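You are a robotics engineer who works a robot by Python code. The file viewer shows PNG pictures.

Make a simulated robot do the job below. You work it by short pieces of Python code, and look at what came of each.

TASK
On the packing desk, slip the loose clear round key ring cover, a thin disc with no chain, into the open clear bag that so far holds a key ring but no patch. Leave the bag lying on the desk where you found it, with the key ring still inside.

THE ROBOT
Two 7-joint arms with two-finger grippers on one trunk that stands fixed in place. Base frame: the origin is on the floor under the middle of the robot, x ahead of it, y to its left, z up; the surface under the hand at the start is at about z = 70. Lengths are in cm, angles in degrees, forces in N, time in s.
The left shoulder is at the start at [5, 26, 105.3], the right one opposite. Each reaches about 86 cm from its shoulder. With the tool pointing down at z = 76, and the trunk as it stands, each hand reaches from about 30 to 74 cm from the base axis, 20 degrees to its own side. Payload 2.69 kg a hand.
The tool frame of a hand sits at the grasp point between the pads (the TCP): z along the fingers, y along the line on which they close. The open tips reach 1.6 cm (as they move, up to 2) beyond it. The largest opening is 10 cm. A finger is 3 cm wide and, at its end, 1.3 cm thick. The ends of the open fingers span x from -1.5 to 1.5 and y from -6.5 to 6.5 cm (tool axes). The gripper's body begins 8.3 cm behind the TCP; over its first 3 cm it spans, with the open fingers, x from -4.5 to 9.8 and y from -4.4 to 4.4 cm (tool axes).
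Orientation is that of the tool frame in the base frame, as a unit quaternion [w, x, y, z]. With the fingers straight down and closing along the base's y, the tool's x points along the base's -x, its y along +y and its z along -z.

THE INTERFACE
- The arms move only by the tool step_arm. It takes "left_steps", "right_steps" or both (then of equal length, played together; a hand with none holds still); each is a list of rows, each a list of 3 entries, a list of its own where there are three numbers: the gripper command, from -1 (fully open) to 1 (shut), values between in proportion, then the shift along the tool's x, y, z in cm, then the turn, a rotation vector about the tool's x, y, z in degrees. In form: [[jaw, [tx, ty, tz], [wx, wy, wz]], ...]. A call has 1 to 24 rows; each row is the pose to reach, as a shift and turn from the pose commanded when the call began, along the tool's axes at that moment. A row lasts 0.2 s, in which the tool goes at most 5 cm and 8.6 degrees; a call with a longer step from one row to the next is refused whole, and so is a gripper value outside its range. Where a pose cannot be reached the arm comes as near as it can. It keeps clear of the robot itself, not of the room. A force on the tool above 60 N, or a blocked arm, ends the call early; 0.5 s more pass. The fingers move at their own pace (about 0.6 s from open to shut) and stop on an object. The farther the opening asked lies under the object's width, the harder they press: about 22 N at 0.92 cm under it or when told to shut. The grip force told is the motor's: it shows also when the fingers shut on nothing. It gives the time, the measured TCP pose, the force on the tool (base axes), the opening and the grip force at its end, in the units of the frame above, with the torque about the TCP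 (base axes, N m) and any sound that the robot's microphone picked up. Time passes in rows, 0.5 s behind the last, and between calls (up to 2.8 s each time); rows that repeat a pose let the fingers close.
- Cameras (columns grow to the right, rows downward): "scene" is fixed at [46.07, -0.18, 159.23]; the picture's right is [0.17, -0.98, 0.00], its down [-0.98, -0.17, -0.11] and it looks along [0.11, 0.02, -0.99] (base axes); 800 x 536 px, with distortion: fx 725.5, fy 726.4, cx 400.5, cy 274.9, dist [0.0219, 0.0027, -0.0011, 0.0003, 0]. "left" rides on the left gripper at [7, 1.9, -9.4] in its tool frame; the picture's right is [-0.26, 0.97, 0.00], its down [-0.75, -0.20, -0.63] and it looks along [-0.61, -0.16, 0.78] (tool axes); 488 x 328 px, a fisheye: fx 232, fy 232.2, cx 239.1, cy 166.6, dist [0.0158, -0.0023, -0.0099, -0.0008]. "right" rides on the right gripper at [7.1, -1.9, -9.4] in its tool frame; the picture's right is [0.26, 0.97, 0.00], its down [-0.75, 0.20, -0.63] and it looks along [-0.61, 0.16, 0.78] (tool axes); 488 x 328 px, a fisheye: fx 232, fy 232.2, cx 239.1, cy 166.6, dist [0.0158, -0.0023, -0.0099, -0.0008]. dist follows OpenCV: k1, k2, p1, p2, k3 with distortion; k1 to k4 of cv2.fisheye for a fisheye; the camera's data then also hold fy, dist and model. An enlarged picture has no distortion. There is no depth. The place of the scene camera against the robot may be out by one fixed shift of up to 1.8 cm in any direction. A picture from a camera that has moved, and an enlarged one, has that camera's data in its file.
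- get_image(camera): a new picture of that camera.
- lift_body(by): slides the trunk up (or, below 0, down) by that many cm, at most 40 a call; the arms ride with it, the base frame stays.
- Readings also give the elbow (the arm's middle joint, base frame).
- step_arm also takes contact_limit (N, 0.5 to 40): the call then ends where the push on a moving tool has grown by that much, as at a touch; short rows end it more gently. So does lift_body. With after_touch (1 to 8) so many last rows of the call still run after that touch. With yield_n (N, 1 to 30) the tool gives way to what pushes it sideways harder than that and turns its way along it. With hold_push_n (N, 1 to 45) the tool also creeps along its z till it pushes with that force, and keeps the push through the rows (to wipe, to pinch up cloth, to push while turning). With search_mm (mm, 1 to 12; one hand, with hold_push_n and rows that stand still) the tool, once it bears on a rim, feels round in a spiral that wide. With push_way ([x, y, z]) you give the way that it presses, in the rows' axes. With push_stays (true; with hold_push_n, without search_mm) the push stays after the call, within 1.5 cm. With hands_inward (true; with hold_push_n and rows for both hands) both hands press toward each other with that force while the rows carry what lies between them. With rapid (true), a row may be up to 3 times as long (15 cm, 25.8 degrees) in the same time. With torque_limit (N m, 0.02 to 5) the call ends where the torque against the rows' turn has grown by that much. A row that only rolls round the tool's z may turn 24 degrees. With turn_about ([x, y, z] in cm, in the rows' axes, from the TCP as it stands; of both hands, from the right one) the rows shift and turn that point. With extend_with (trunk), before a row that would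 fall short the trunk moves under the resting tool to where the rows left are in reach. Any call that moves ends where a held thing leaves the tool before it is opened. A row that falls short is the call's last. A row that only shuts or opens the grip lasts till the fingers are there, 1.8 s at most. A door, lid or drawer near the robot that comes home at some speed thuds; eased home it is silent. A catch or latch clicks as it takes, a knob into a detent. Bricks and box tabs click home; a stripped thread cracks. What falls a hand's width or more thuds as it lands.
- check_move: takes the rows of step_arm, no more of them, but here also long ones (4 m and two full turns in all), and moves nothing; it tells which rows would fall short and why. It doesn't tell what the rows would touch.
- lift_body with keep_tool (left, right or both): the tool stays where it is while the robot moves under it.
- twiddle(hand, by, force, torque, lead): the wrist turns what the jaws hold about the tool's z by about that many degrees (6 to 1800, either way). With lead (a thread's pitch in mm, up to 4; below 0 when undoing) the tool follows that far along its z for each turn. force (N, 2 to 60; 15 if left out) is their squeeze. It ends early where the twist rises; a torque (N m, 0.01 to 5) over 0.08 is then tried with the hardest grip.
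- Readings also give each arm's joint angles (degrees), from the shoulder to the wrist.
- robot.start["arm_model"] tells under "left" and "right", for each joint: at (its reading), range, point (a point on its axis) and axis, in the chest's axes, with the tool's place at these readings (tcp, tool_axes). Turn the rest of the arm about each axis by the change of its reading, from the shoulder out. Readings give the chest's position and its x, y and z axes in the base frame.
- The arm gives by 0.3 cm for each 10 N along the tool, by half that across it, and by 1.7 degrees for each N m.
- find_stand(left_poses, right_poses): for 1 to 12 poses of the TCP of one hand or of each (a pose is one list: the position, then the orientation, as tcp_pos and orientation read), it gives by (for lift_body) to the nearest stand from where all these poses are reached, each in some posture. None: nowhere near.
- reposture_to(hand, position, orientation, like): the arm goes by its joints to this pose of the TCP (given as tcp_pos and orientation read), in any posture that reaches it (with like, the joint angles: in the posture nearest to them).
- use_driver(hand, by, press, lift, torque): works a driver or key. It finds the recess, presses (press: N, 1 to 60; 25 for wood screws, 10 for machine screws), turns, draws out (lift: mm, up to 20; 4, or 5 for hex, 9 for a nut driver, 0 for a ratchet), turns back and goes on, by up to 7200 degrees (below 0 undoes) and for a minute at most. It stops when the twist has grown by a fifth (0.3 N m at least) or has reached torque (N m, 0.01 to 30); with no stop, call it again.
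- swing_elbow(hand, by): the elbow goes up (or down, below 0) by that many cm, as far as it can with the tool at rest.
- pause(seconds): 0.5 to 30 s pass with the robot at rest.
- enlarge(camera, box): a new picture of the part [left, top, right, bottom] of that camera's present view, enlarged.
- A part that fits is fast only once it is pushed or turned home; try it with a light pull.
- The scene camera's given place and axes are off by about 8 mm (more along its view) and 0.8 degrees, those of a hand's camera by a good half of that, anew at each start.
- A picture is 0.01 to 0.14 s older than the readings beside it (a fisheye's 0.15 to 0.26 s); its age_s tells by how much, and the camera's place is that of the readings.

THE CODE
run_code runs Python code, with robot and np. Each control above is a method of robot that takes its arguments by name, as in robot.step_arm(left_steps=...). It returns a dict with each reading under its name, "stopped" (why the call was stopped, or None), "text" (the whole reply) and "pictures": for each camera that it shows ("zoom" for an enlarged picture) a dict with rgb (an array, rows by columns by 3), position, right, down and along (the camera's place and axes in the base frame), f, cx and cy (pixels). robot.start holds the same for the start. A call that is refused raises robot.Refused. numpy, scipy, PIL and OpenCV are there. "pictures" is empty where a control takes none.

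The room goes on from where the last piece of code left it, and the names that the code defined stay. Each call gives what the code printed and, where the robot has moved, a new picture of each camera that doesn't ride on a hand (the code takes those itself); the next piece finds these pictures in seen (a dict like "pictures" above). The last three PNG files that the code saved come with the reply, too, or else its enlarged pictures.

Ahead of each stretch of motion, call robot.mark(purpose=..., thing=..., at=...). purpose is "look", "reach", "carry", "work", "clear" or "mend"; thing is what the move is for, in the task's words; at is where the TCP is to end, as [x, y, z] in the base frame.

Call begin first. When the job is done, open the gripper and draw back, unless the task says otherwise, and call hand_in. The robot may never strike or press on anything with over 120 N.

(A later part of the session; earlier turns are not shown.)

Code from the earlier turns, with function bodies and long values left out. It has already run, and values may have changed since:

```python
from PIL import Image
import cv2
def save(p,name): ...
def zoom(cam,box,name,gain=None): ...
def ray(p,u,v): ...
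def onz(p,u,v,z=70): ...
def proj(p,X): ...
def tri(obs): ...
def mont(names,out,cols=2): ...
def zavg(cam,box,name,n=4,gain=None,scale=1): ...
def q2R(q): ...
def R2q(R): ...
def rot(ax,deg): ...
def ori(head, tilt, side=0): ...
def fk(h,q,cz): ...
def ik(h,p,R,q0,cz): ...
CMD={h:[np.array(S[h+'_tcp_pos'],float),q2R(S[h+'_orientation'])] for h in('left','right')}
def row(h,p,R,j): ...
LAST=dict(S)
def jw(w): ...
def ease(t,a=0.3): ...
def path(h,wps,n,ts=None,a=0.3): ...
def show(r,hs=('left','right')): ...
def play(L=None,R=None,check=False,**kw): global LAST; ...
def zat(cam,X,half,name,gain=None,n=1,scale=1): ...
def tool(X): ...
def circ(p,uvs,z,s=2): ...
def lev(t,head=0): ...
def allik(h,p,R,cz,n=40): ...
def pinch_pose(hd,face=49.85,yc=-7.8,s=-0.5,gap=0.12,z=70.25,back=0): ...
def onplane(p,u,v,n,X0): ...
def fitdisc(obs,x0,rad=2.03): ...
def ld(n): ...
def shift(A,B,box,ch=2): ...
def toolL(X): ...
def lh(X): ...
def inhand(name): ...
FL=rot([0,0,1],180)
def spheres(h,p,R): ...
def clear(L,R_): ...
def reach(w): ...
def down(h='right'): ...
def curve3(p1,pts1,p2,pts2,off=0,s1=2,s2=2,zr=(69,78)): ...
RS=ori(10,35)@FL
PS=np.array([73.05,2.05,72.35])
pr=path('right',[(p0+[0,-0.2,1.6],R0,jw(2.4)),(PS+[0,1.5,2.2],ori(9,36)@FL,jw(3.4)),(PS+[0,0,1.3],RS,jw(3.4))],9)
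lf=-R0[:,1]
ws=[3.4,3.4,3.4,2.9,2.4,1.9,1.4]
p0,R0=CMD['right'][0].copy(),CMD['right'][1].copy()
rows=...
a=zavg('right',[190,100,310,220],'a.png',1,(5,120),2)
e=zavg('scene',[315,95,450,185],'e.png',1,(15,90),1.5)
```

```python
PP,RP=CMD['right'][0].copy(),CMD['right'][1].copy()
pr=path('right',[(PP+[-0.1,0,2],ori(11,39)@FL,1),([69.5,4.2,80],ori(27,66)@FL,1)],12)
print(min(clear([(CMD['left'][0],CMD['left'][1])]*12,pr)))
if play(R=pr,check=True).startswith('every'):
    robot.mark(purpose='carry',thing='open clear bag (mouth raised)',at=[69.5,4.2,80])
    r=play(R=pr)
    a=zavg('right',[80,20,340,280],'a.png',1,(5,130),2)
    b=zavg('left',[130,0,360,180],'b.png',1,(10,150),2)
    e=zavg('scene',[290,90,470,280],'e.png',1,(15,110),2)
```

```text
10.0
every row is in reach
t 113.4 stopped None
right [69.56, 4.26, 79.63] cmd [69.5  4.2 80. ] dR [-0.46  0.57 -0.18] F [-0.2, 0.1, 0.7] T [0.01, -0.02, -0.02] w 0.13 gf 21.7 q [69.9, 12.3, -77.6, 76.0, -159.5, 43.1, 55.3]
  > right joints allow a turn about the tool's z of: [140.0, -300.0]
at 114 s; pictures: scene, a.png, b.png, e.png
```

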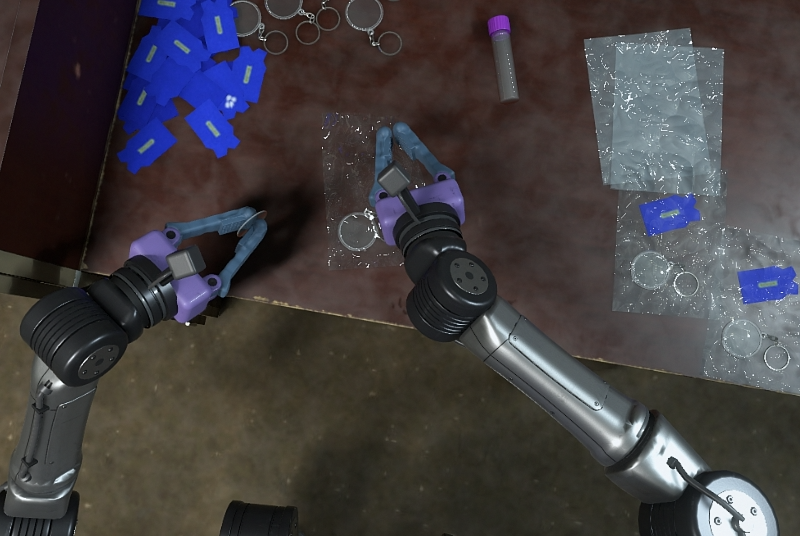

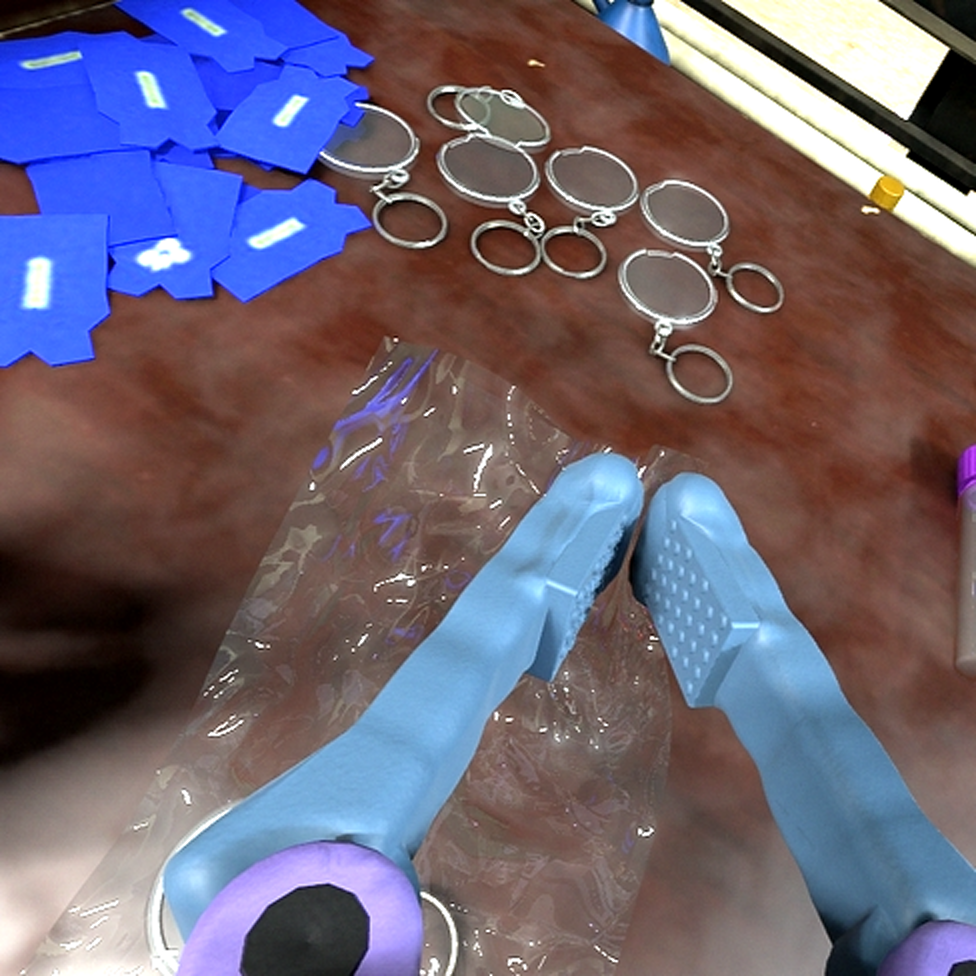

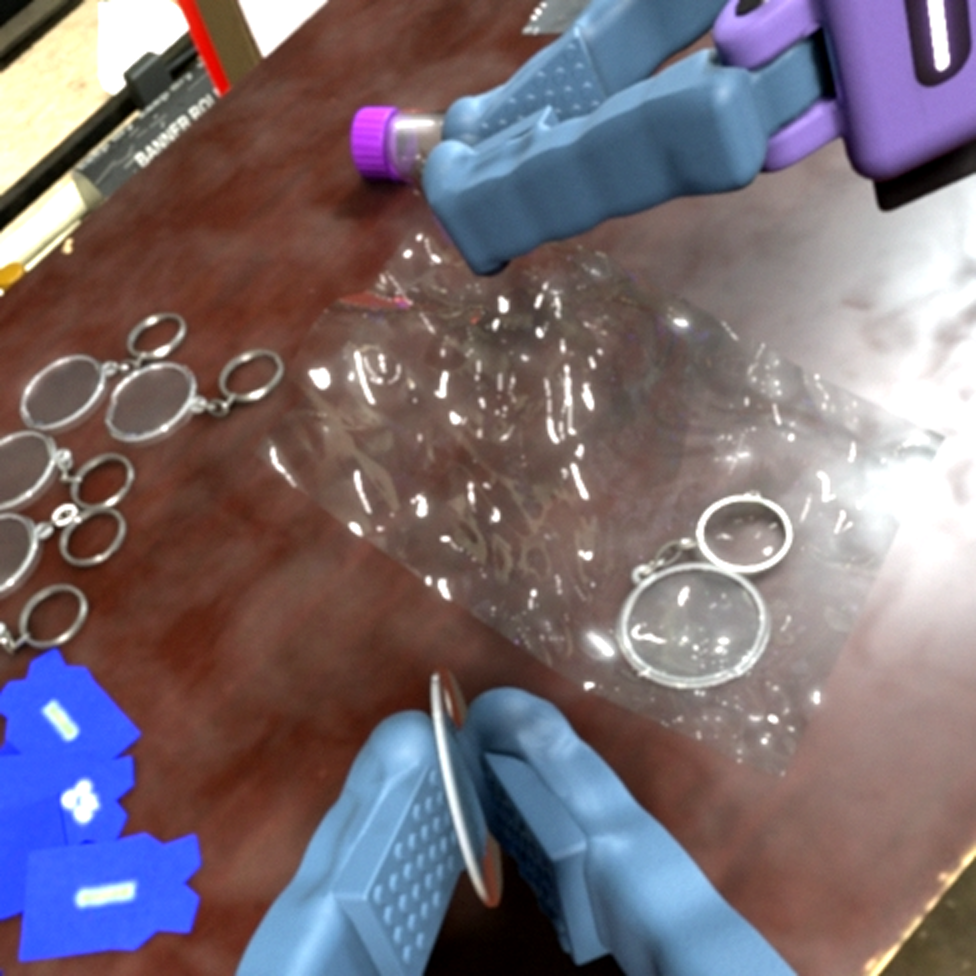

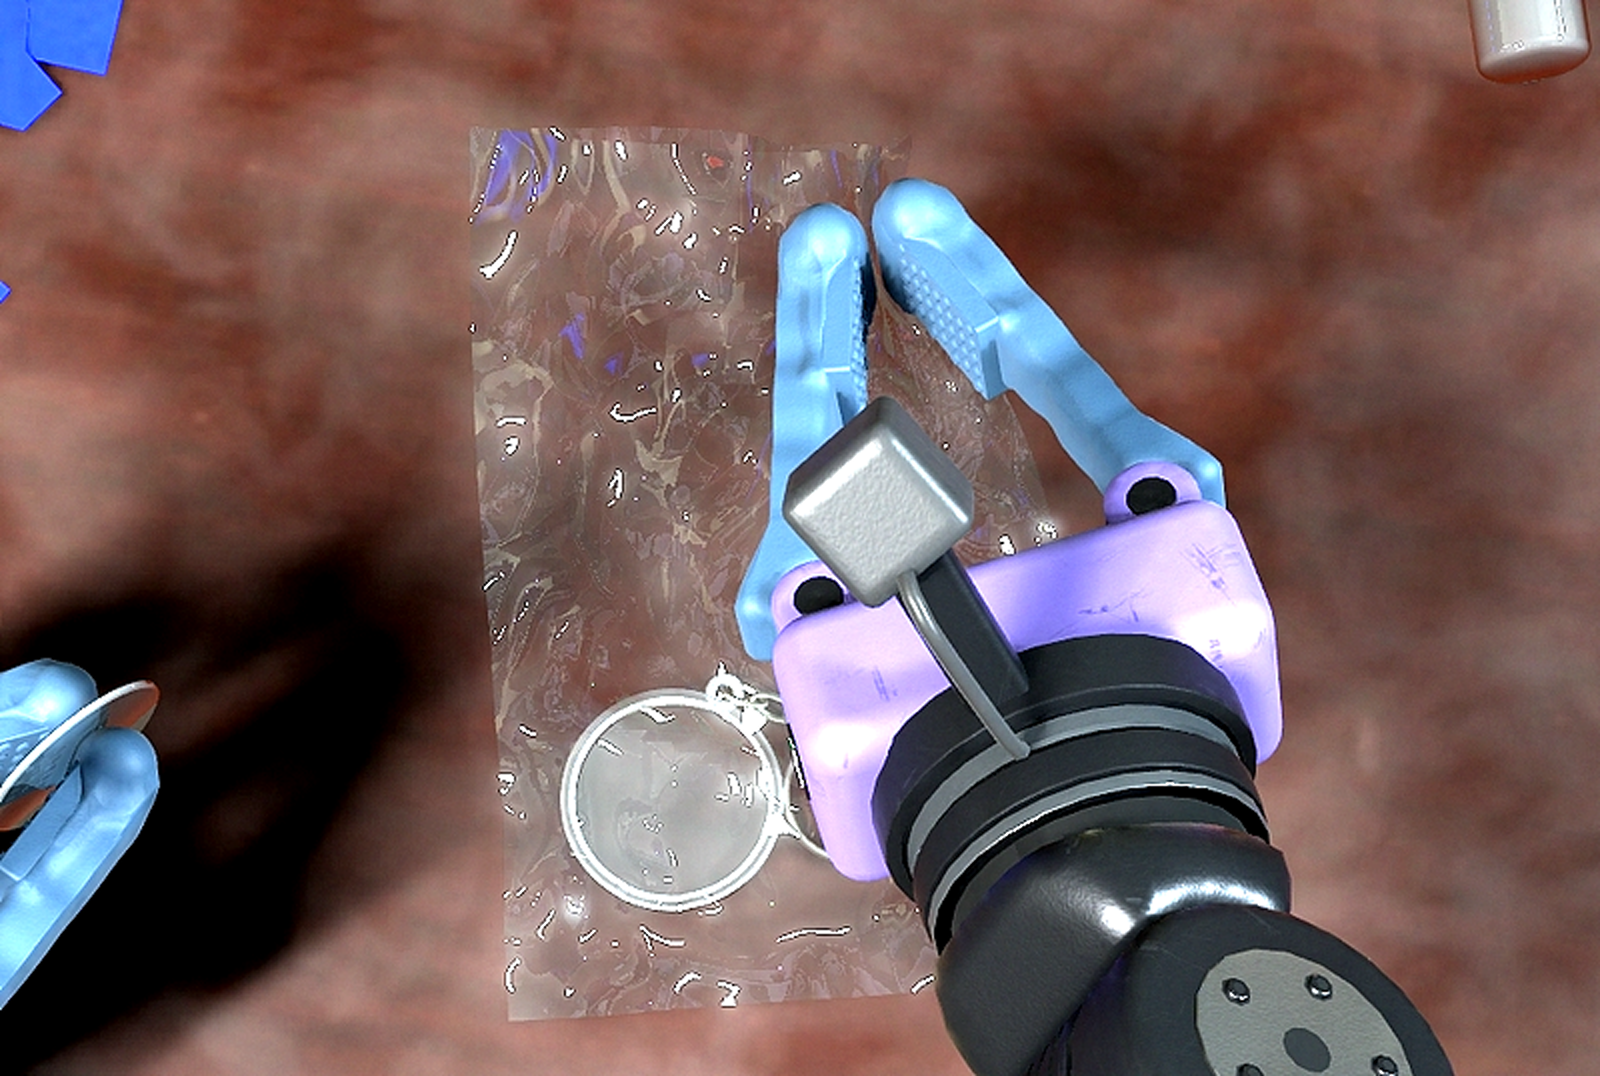

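```python
print('FL',tri([(a,386/2,337/2),(b,262/2,430/2),(e,470/2,127/2)]))
print('NL',tri([(b,783/2,775/2),(e,509/2,1021/2)]))
print('kr',tri([(b,694/2,625/2),(e,674/2,800/2)]))
print('NR',onz(b,945/2,435/2,70.4))
qL=np.array(LAST['left_joint angles']);qR=np.array(LAST['right_joint angles']);cz=LAST['chest position'][2];print(qL,cz)
for p,R in [([66,3,85],ori(42,85)@FL),([62,3,88.5],ori(55,100)@FL),([60,3,89],ori(60,112)@FL)]:
    q,er=ik('right',np.array(p),R,qR,cz);qR=q;print('R',p,q.round(0),round(er,2),fk('right',q,cz)[2][[3,5]].round(0).tolist())
for p,R in [([58,14,90],ori(-45,40)@FL),([59,9,93],ori(-50,20)@FL),([60,8,90],ori(-50,10)@FL),([60,8,90],ori(-50,10,-20)@FL),([60,8,90],ori(-70,20,-20)@FL)]:
    q,er=ik('left',np.array(p),R,qL,cz);qL=q;print('L',p,R[:,2],q.round(0),round(er,2),fk('left',q,cz)[2][[3,5]].round(0).tolist())
```

```text
FL (array([72.4 , 13.22, 77.02]), array([0.21, 0.43, 0.61]))
NL (array([54.96, 10.3 , 71.21]), array([0.12, 0.12]))
kr (array([60.25,  7.62, 70.91]), array([0.25, 0.25]))
NR [58.23 -3.1  70.4 ]
[ 24.8  22.2  -9.6 113.6  46.7 -72.7 168. ] 98.24
R [66, 3, 85] [  57.   21.  -62.   88. -164.   21.   41.] 0.0 [[32.0, -36.0, 82.0], [51.0, -11.0, 87.0]]
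R [62, 3, 88.5] [  54.   25.  -62.   90. -164.   -1.   41.] 0.0 [[30.0, -38.0, 81.0], [50.0, -14.0, 85.0]]
R [60, 3, 89] [  48.   22.  -58.   86. -164.  -17.   37.] 0.0 [[29.0, -37.0, 78.0], [50.0, -13.0, 81.0]]
L [58, 14, 90] [ 0.45 -0.45 -0.77] [  52.   12.  -15.  101.   45. -107.  172.] 0.0 [[32.0, 32.0, 80.0], [49.0, 23.0, 106.0]]
L [59, 9, 93] [ 0.22 -0.26 -0.94] [  73.    7.  -31.   77.   51. -115.  172.] 1.35 [[37.0, 29.0, 90.0], [55.0, 15.0, 112.0]]
L [60, 8, 90] [ 0.11 -0.13 -0.98] [  78.    5.  -41.   65.   54. -115.  172.] 0.99 [[38.0, 28.0, 93.0], [59.0, 11.0, 110.0]]
L [60, 8, 90] [-0.15 -0.35 -0.93] [  80.    5.  -38.   51.   70. -115.  172.] 0.37 [[38.0, 28.0, 94.0], [63.0, 15.0, 109.0]]
L [60, 8, 90] [-0.19 -0.43 -0.88] [  79.    6.  -36.   51.   74. -114.  154.] 0.0 [[38.0, 28.0, 94.0], [64.0, 17.0, 108.0]]
at 114 s; pictures: none, as the robot has not moved
```

```python
pr=path('right',[([66.8,3.9,84.2],ori(40,85)@FL,1),([63.3,3.5,87.2],ori(52,101)@FL,1)],12)
print(min(clear([(CMD['left'][0],CMD['left'][1])]*12,pr)))
if play(R=pr,check=True).startswith('every'):
    robot.mark(purpose='carry',thing='open clear bag (mouth raised)',at=[63.3,3.5,87.2])
    r=play(R=pr)
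    a=zavg('right',[40,10,330,300],'a.png',1,(5,150),2)
    b=zavg('left',[130,0,400,200],'b.png',1,(10,150),2)
    e=zavg('scene',[280,110,460,280],'e.png',1,(15,110),2)
```

```text
11.4
every row is in reach
t 114.6 stopped None
right [68.89, 4.14, 81.0] cmd [63.3  3.5 87.2] dR [-19.85  22.76 -20.55] F [0.0, 0.1, 0.5] T [0.04, 0.0, -0.02] w 0.13 gf 21.6 q [59.0, 12.1, -62.6, 79.6, -163.7, 39.7, 41.5]
  > right hand out of reach, approached as far as the arm can: row 4 (row 4: joint 5 at its end (1 is at the shoulder); short by 0.9 cm and 4.0 degrees)
  > right joints allow a turn about the tool's z of: [150.0, -220.0]
at 117 s; pictures: scene, a.png, b.png, e.png
```

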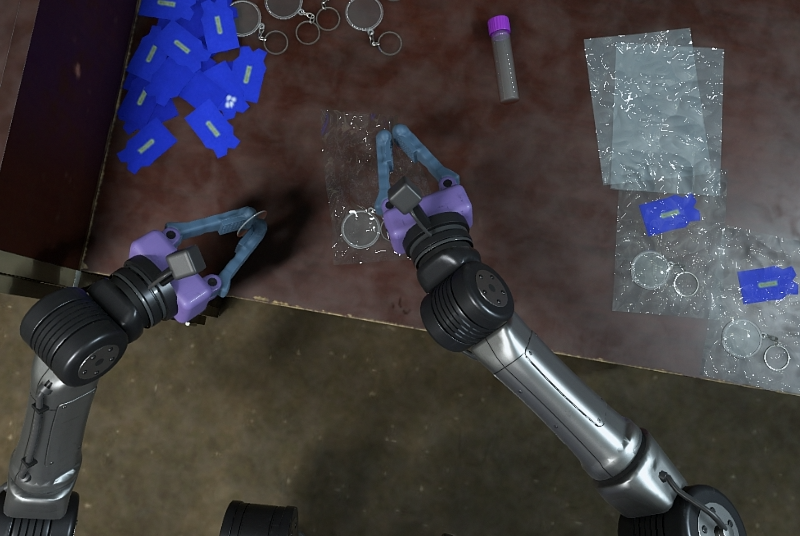

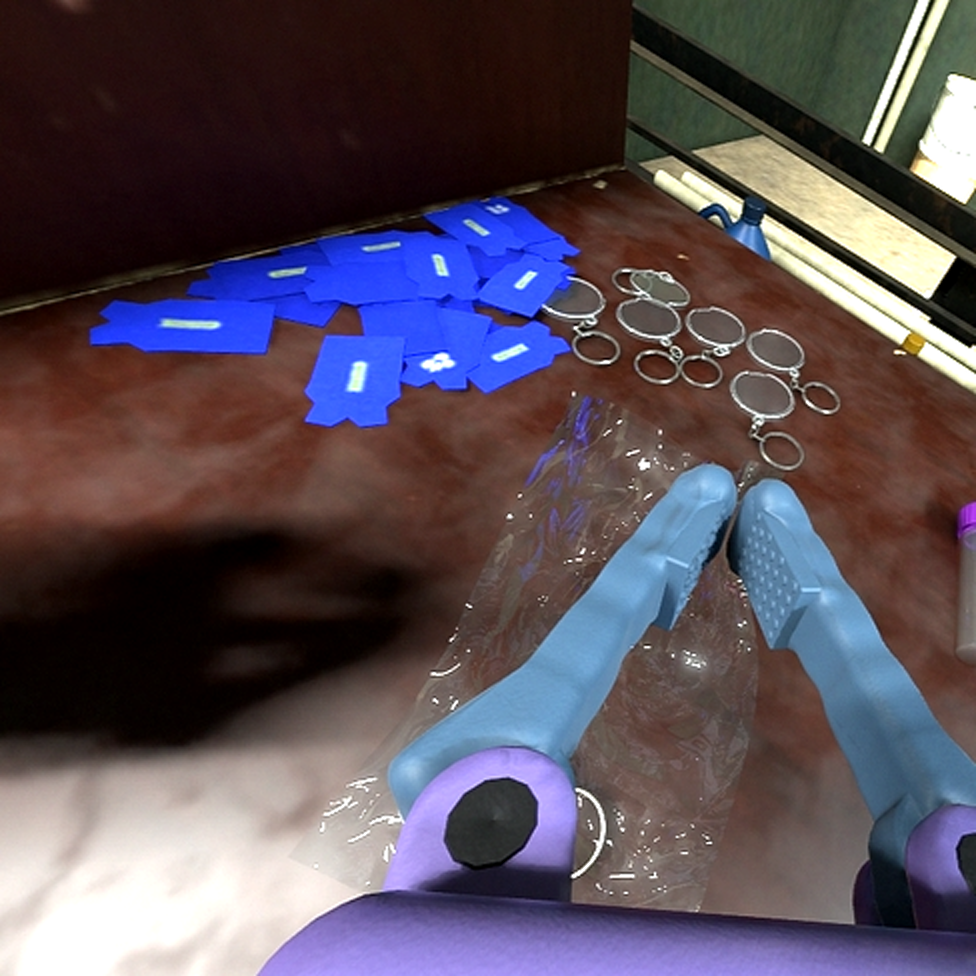

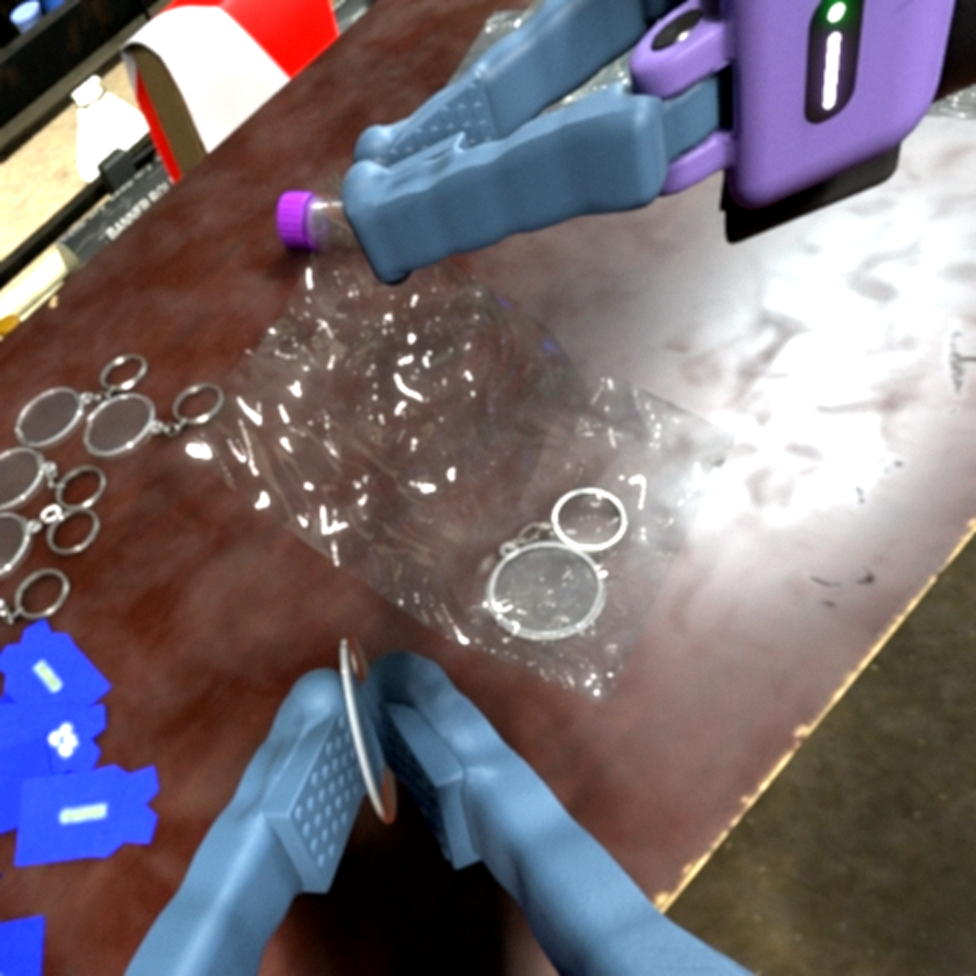

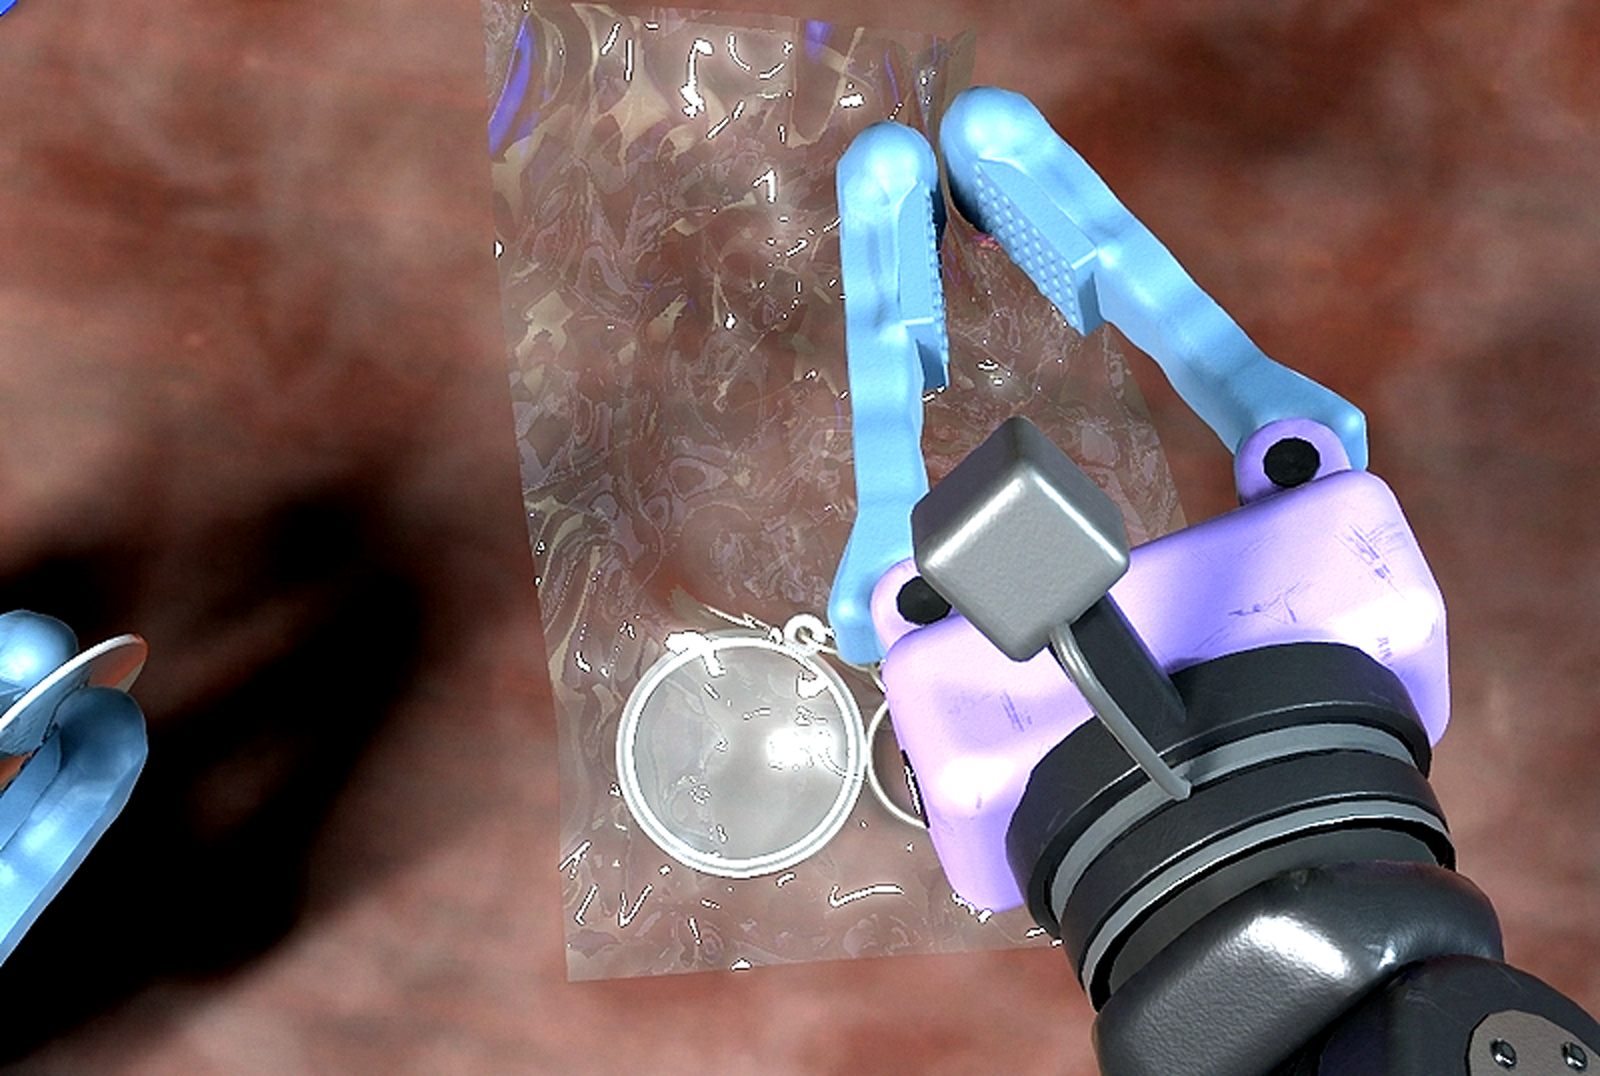

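```python
CMD['right']=[np.array(LAST['right_tcp_pos'],float),q2R(LAST['right_orientation'])]
_play=play
def play(L=None,R=None,check=False,**kw):
    r=_play(L,R,check,**kw)
    if not check and 'out of reach' in r['text']:
        for h,v in(('left',L),('right',R)):
            if v: CMD[h]=[np.array(r[h+'_tcp_pos'],float),q2R(r[h+'_orientation'])]
    return r
print(CMD['right'])
qL=np.array(LAST['left_joint angles']);qR=np.array(LAST['right_joint angles'])
pr=path('right',[([68,4.2,82.8],ori(55,72)@FL,1),([66,4,87],ori(72,97)@FL,1)],14,a=0.25)
for p,R,j in pr:
    q,er=ik('right',p,R,qR,cz);qR=q;q2,_=ik('right',p,R,q+[-12,-5,20,0,0,0,-15],cz);print('R',p,q.round(0),round(er,2),q2.round(0))
play(R=pr,check=True)
def lins(H,inc,t):
    # left tool for a bag whose mouth faces heading H, inclination inc; t = lean in the bag's plane toward the right hand
    h=np.array([np.cos(np.radians(H)),np.sin(np.radians(H)),0]);w=np.cross([0,0,1],h)
    out=np.cos(np.radians(inc))*h+np.sin(np.radians(inc))*np.array([0,0,1.])
    z=-np.cos(np.radians(t))*out-np.sin(np.radians(t))*w;x=np.cos(np.radians(t))*w-np.sin(np.radians(t))*out
    return np.c_[x,np.cross(z,x),z]
for H in (50,70):
  for inc in (55,70,85):
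    for t in (0,20):
        R=lins(H,inc,t);q,er=ik('left',np.array([62,8,89.]),R,np.array([78,20,-56,60,70,-100,30.]),cz);print(H,inc,t,q.round(0),round(er,2))
```

```text
[array([68.89,  4.14, 81.  ]), array([[ 0.28,  0.51,  0.81],
       [ 0.16, -0.86,  0.49],
       [ 0.95, -0.  , -0.33]])]
R [68.87  4.14 81.03] [  59.   13.  -63.   80. -162.   39.   41.] 0.0 [  50.    6.  -47.   80. -163.   43.   23.]
R [68.81  4.16 81.15] [  60.   14.  -64.   79. -159.   37.   39.] 0.0 [  51.    7.  -48.   79. -159.   41.   21.]
R [68.7   4.17 81.37] [  62.   15.  -66.   79. -152.   33.   35.] 0.0 [  53.    9.  -50.   79. -152.   38.   17.]
R [68.53  4.19 81.72] [  66.   18.  -71.   78. -142.   27.   28.] 0.0 [  56.   13.  -54.   78. -141.   34.   11.]
R [68.33  4.2  82.13] [  71.   19.  -77.   76. -127.   21.   19.] 0.0 [  60.   16.  -60.   76. -127.   30.    4.]
R [68.1  4.2 82.6] [  73.   20.  -78.   74. -106.   19.   -1.] 0.0 [  63.   17.  -62.   74. -112.   29.  -10.]
R [67.85  4.2  83.11] [ 69.  20. -72.  73. -91.  21. -21.] 0.0 [  60.   16.  -57.   73. -101.   29.  -24.]
R [67.57  4.18 83.7 ] [ 63.  18. -64.  72. -82.  23. -37.] 0.0 [ 57.  15. -52.  72. -92.  30. -37.]
R [67.25  4.16 84.36] [ 59.  16. -56.  70. -75.  27. -51.] 0.0 [ 54.  13. -47.  70. -84.  33. -49.]
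R [66.9   4.12 85.1 ] [ 55.  14. -49.  69. -69.  32. -61.] 0.0 [ 52.  11. -41.  69. -78.  36. -59.]
R [66.53  4.07 85.88] [ 53.  12. -44.  67. -64.  36. -70.] 0.0 [ 50.   8. -37.  67. -73.  40. -67.]
R [66.24  4.03 86.49] [ 52.  10. -40.  65. -61.  40. -75.] 0.0 [ 50.   7. -34.  65. -69.  43. -72.]
R [66.06  4.01 86.87] [ 52.   9. -39.  64. -59.  42. -78.] 0.0 [ 49.   6. -32.  64. -68.  45. -75.]
R [66.  4. 87.] [ 51.   9. -38.  63. -59.  42. -79.] 0.0 [ 49.   6. -31.  63. -67.  46. -76.]
every row is in reach
50 55 0 [  94.   -5.  -47.    8.   81. -114.  -19.] 0.43
50 55 20 [ 76.  14. -42.  56.  88. -99.   5.] 0.0
50 70 0 [  90.    1.  -53.   32.   79. -112.   -7.] 0.01
50 70 20 [ 79.  16. -49.  64.  80. -97.   7.] 0.0
50 85 0 [  90.    4.  -60.   45.   73. -111.   -1.] 0.0
50 85 20 [ 81.  17. -56.  72.  72. -96.   9.] 0.0
70 55 0 [  82.    9.  -45.   43.   87. -106.   16.] 0.0
70 55 20 [ 71.  20. -42.  72.  82. -89.  29.] 0.0
70 70 0 [  85.    7.  -52.   46.   79. -108.   18.] 0.0
70 70 20 [ 77.  19. -50.  74.  74. -93.  30.] 0.0
70 85 0 [  88.    5.  -59.   48.   72. -110.   21.] 0.0
70 85 20 [ 81.  16. -57.  76.  66. -97.  31.] 0.0
at 121 s; pictures: scene
```

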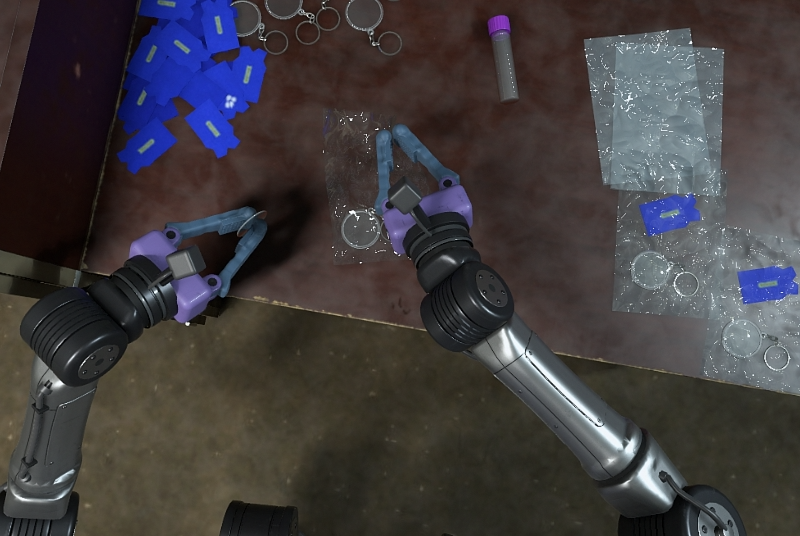

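```python
print(min(clear([(CMD['left'][0],CMD['left'][1])]*len(pr),pr)))
robot.mark(purpose='carry',thing='open clear bag (mouth raised)',at=[66,4,87])
r=play(R=pr)
a=zavg('right',[40,10,330,300],'a.png',1,(5,150),2)
b=zavg('left',[130,0,400,200],'b.png',1,(10,150),2)
e=zavg('scene',[280,110,460,280],'e.png',1,(15,110),2)
```

```text
11.9
t 124.3 stopped None
right [66.0, 4.02, 87.04] cmd [66.  4. 87.] dR [ 0.11  0.17 -0.08] F [1.0, 1.1, 0.0] T [0.01, 0.01, -0.02] w 0.13 gf 21.7 q [53.0, 10.7, -42.6, 63.7, -53.2, 39.9, -80.5]
  > right joints allow a turn about the tool's z of: [310.0, -90.0]
at 124 s; pictures: scene, a.png, b.png, e.png
```

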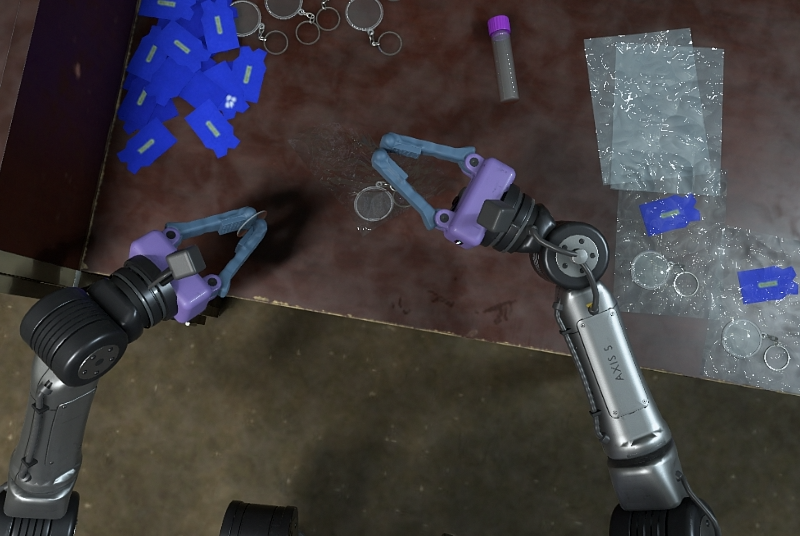

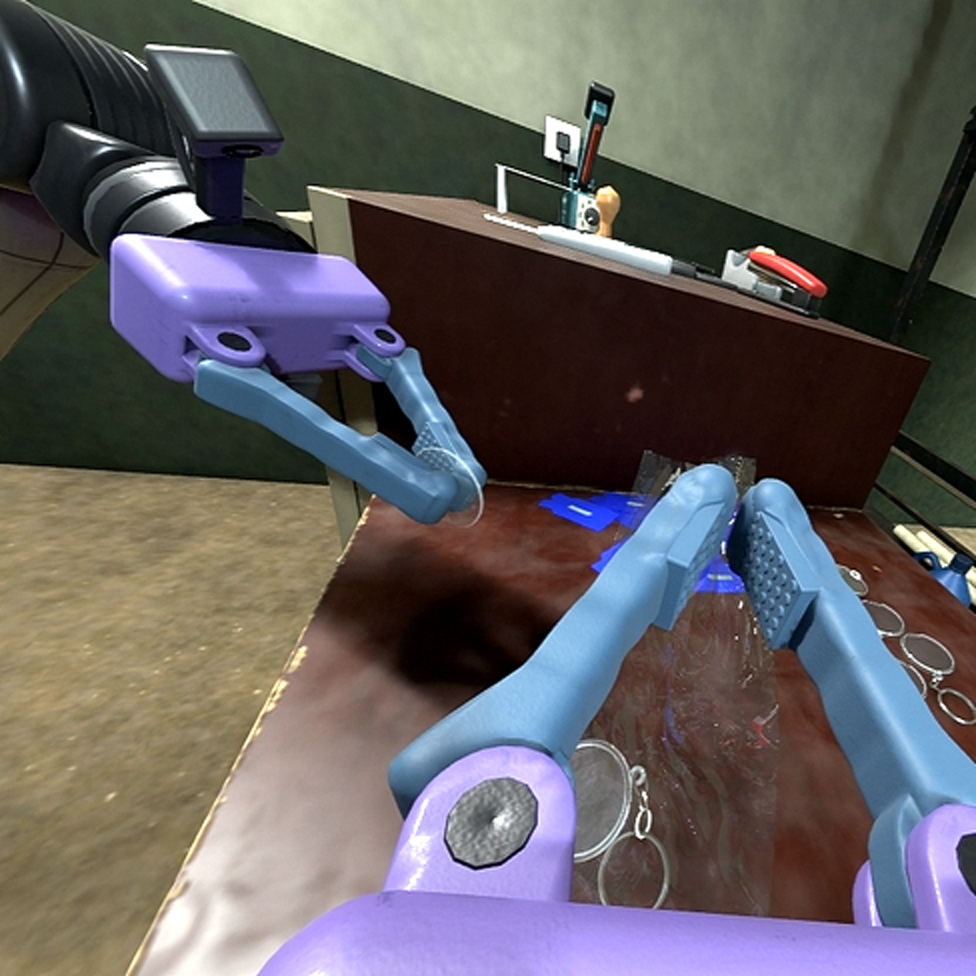

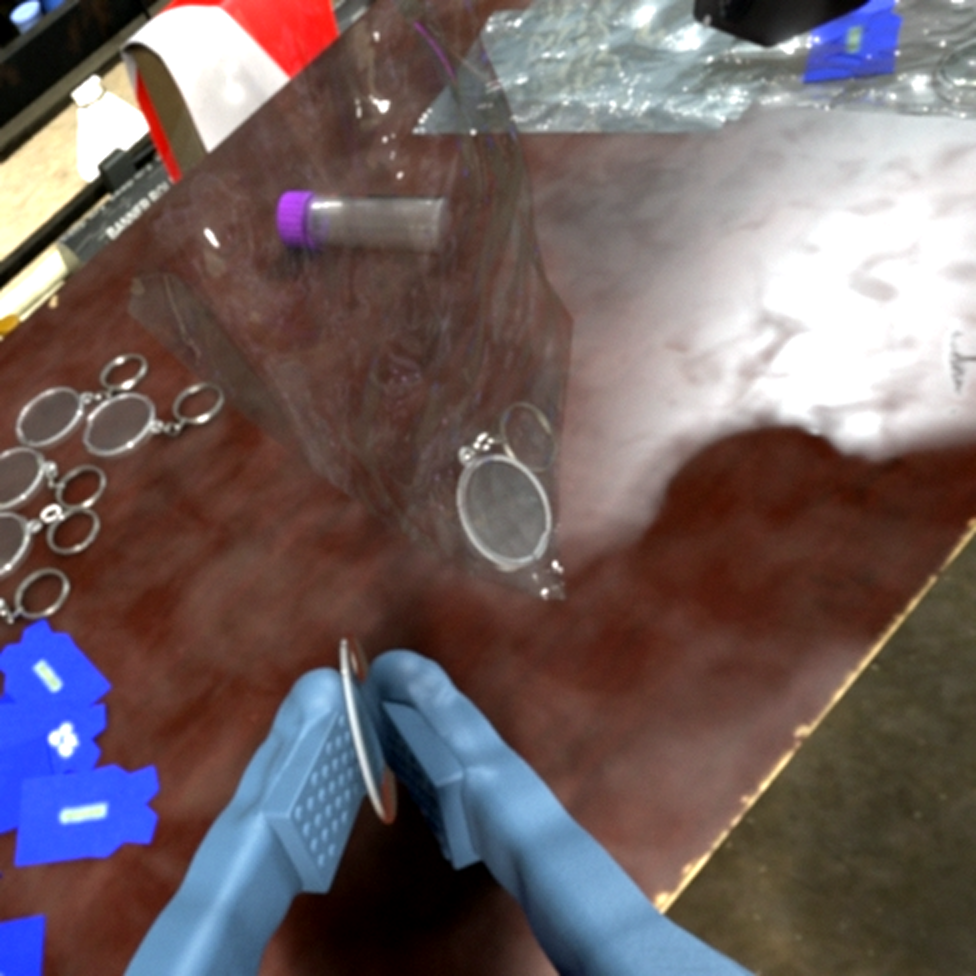

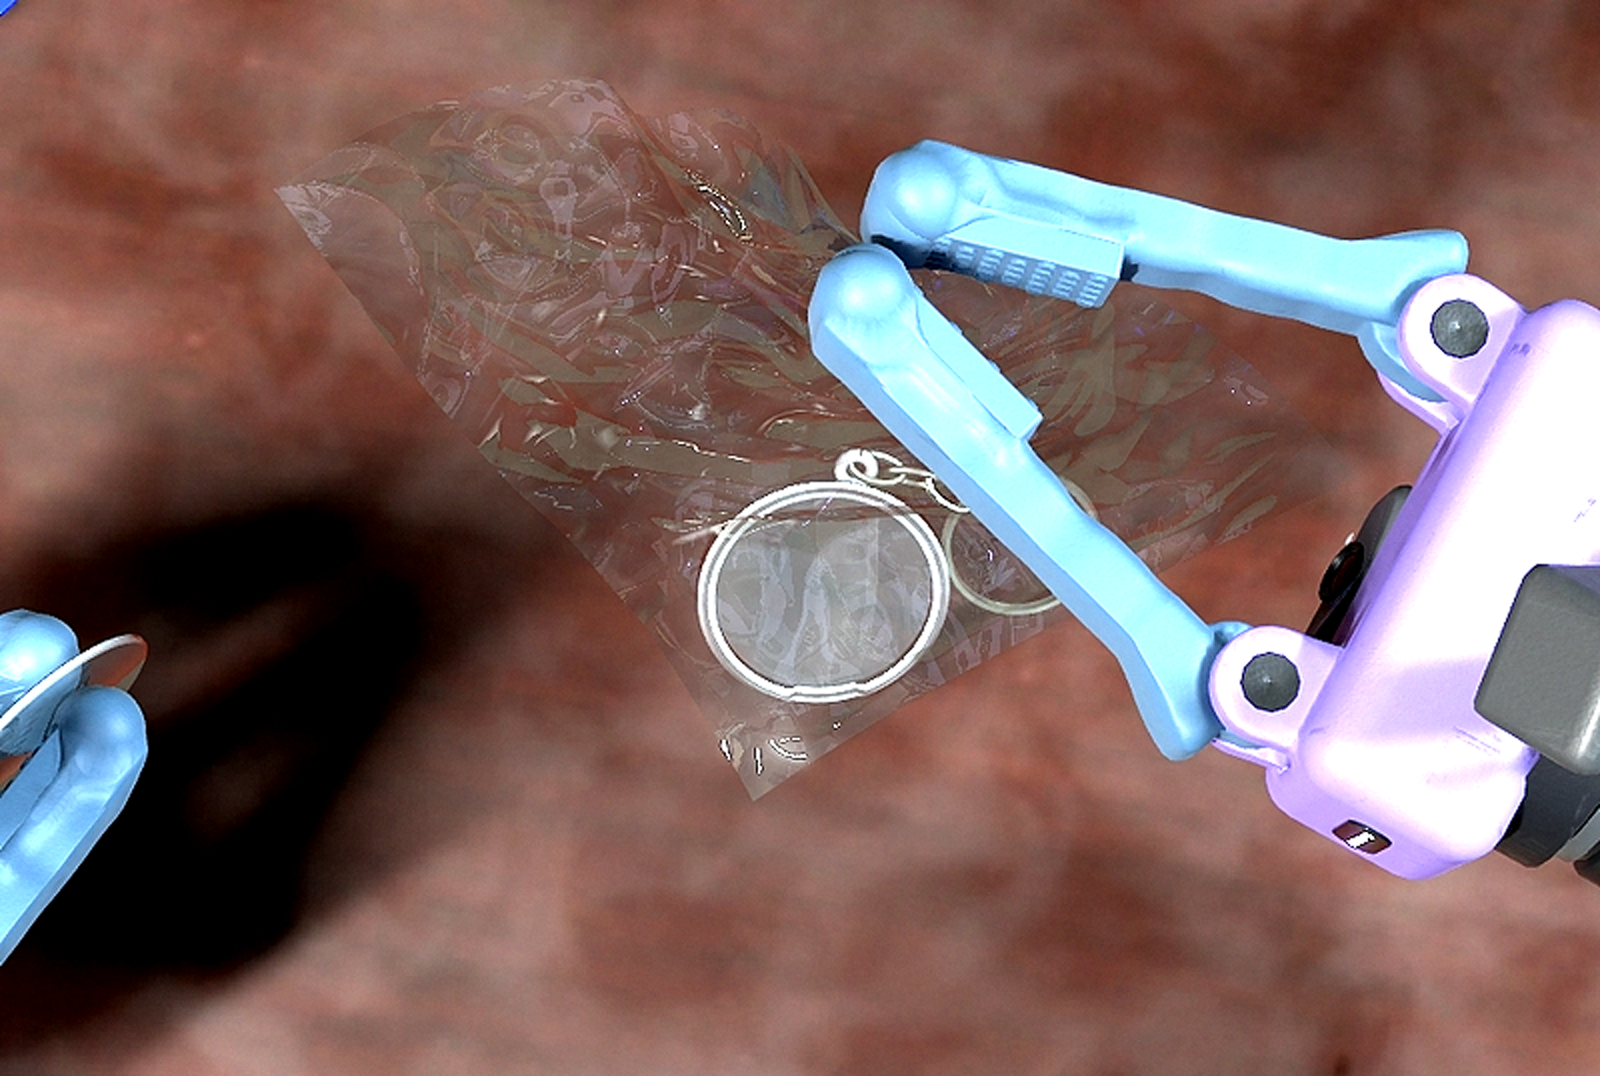

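```python
def enh(z,name,scale=2,sig=25,k=6):
    im=z['avg'].astype(np.float32);g=im[...,1]*0.5+im[...,2]*0.5-0.35*im[...,0]
    d=g-cv2.GaussianBlur(g,(0,0),sig)
    o=np.clip(128+k*2*d,0,255).astype(np.uint8)
    Image.fromarray(cv2.resize(o,None,fx=scale,fy=scale,interpolation=cv2.INTER_CUBIC)).save(name)
e2=zavg('scene',[280,110,400,190],'e.png',2,(30,100),2)
b2=zavg('left',[135,0,265,110],'b.png',1,(15,110),2)
a2=zavg('right',[195,100,285,190],'a.png',1,(5,90),2)
```

```text
at 124 s; pictures: e.png, b.png, a.png
```

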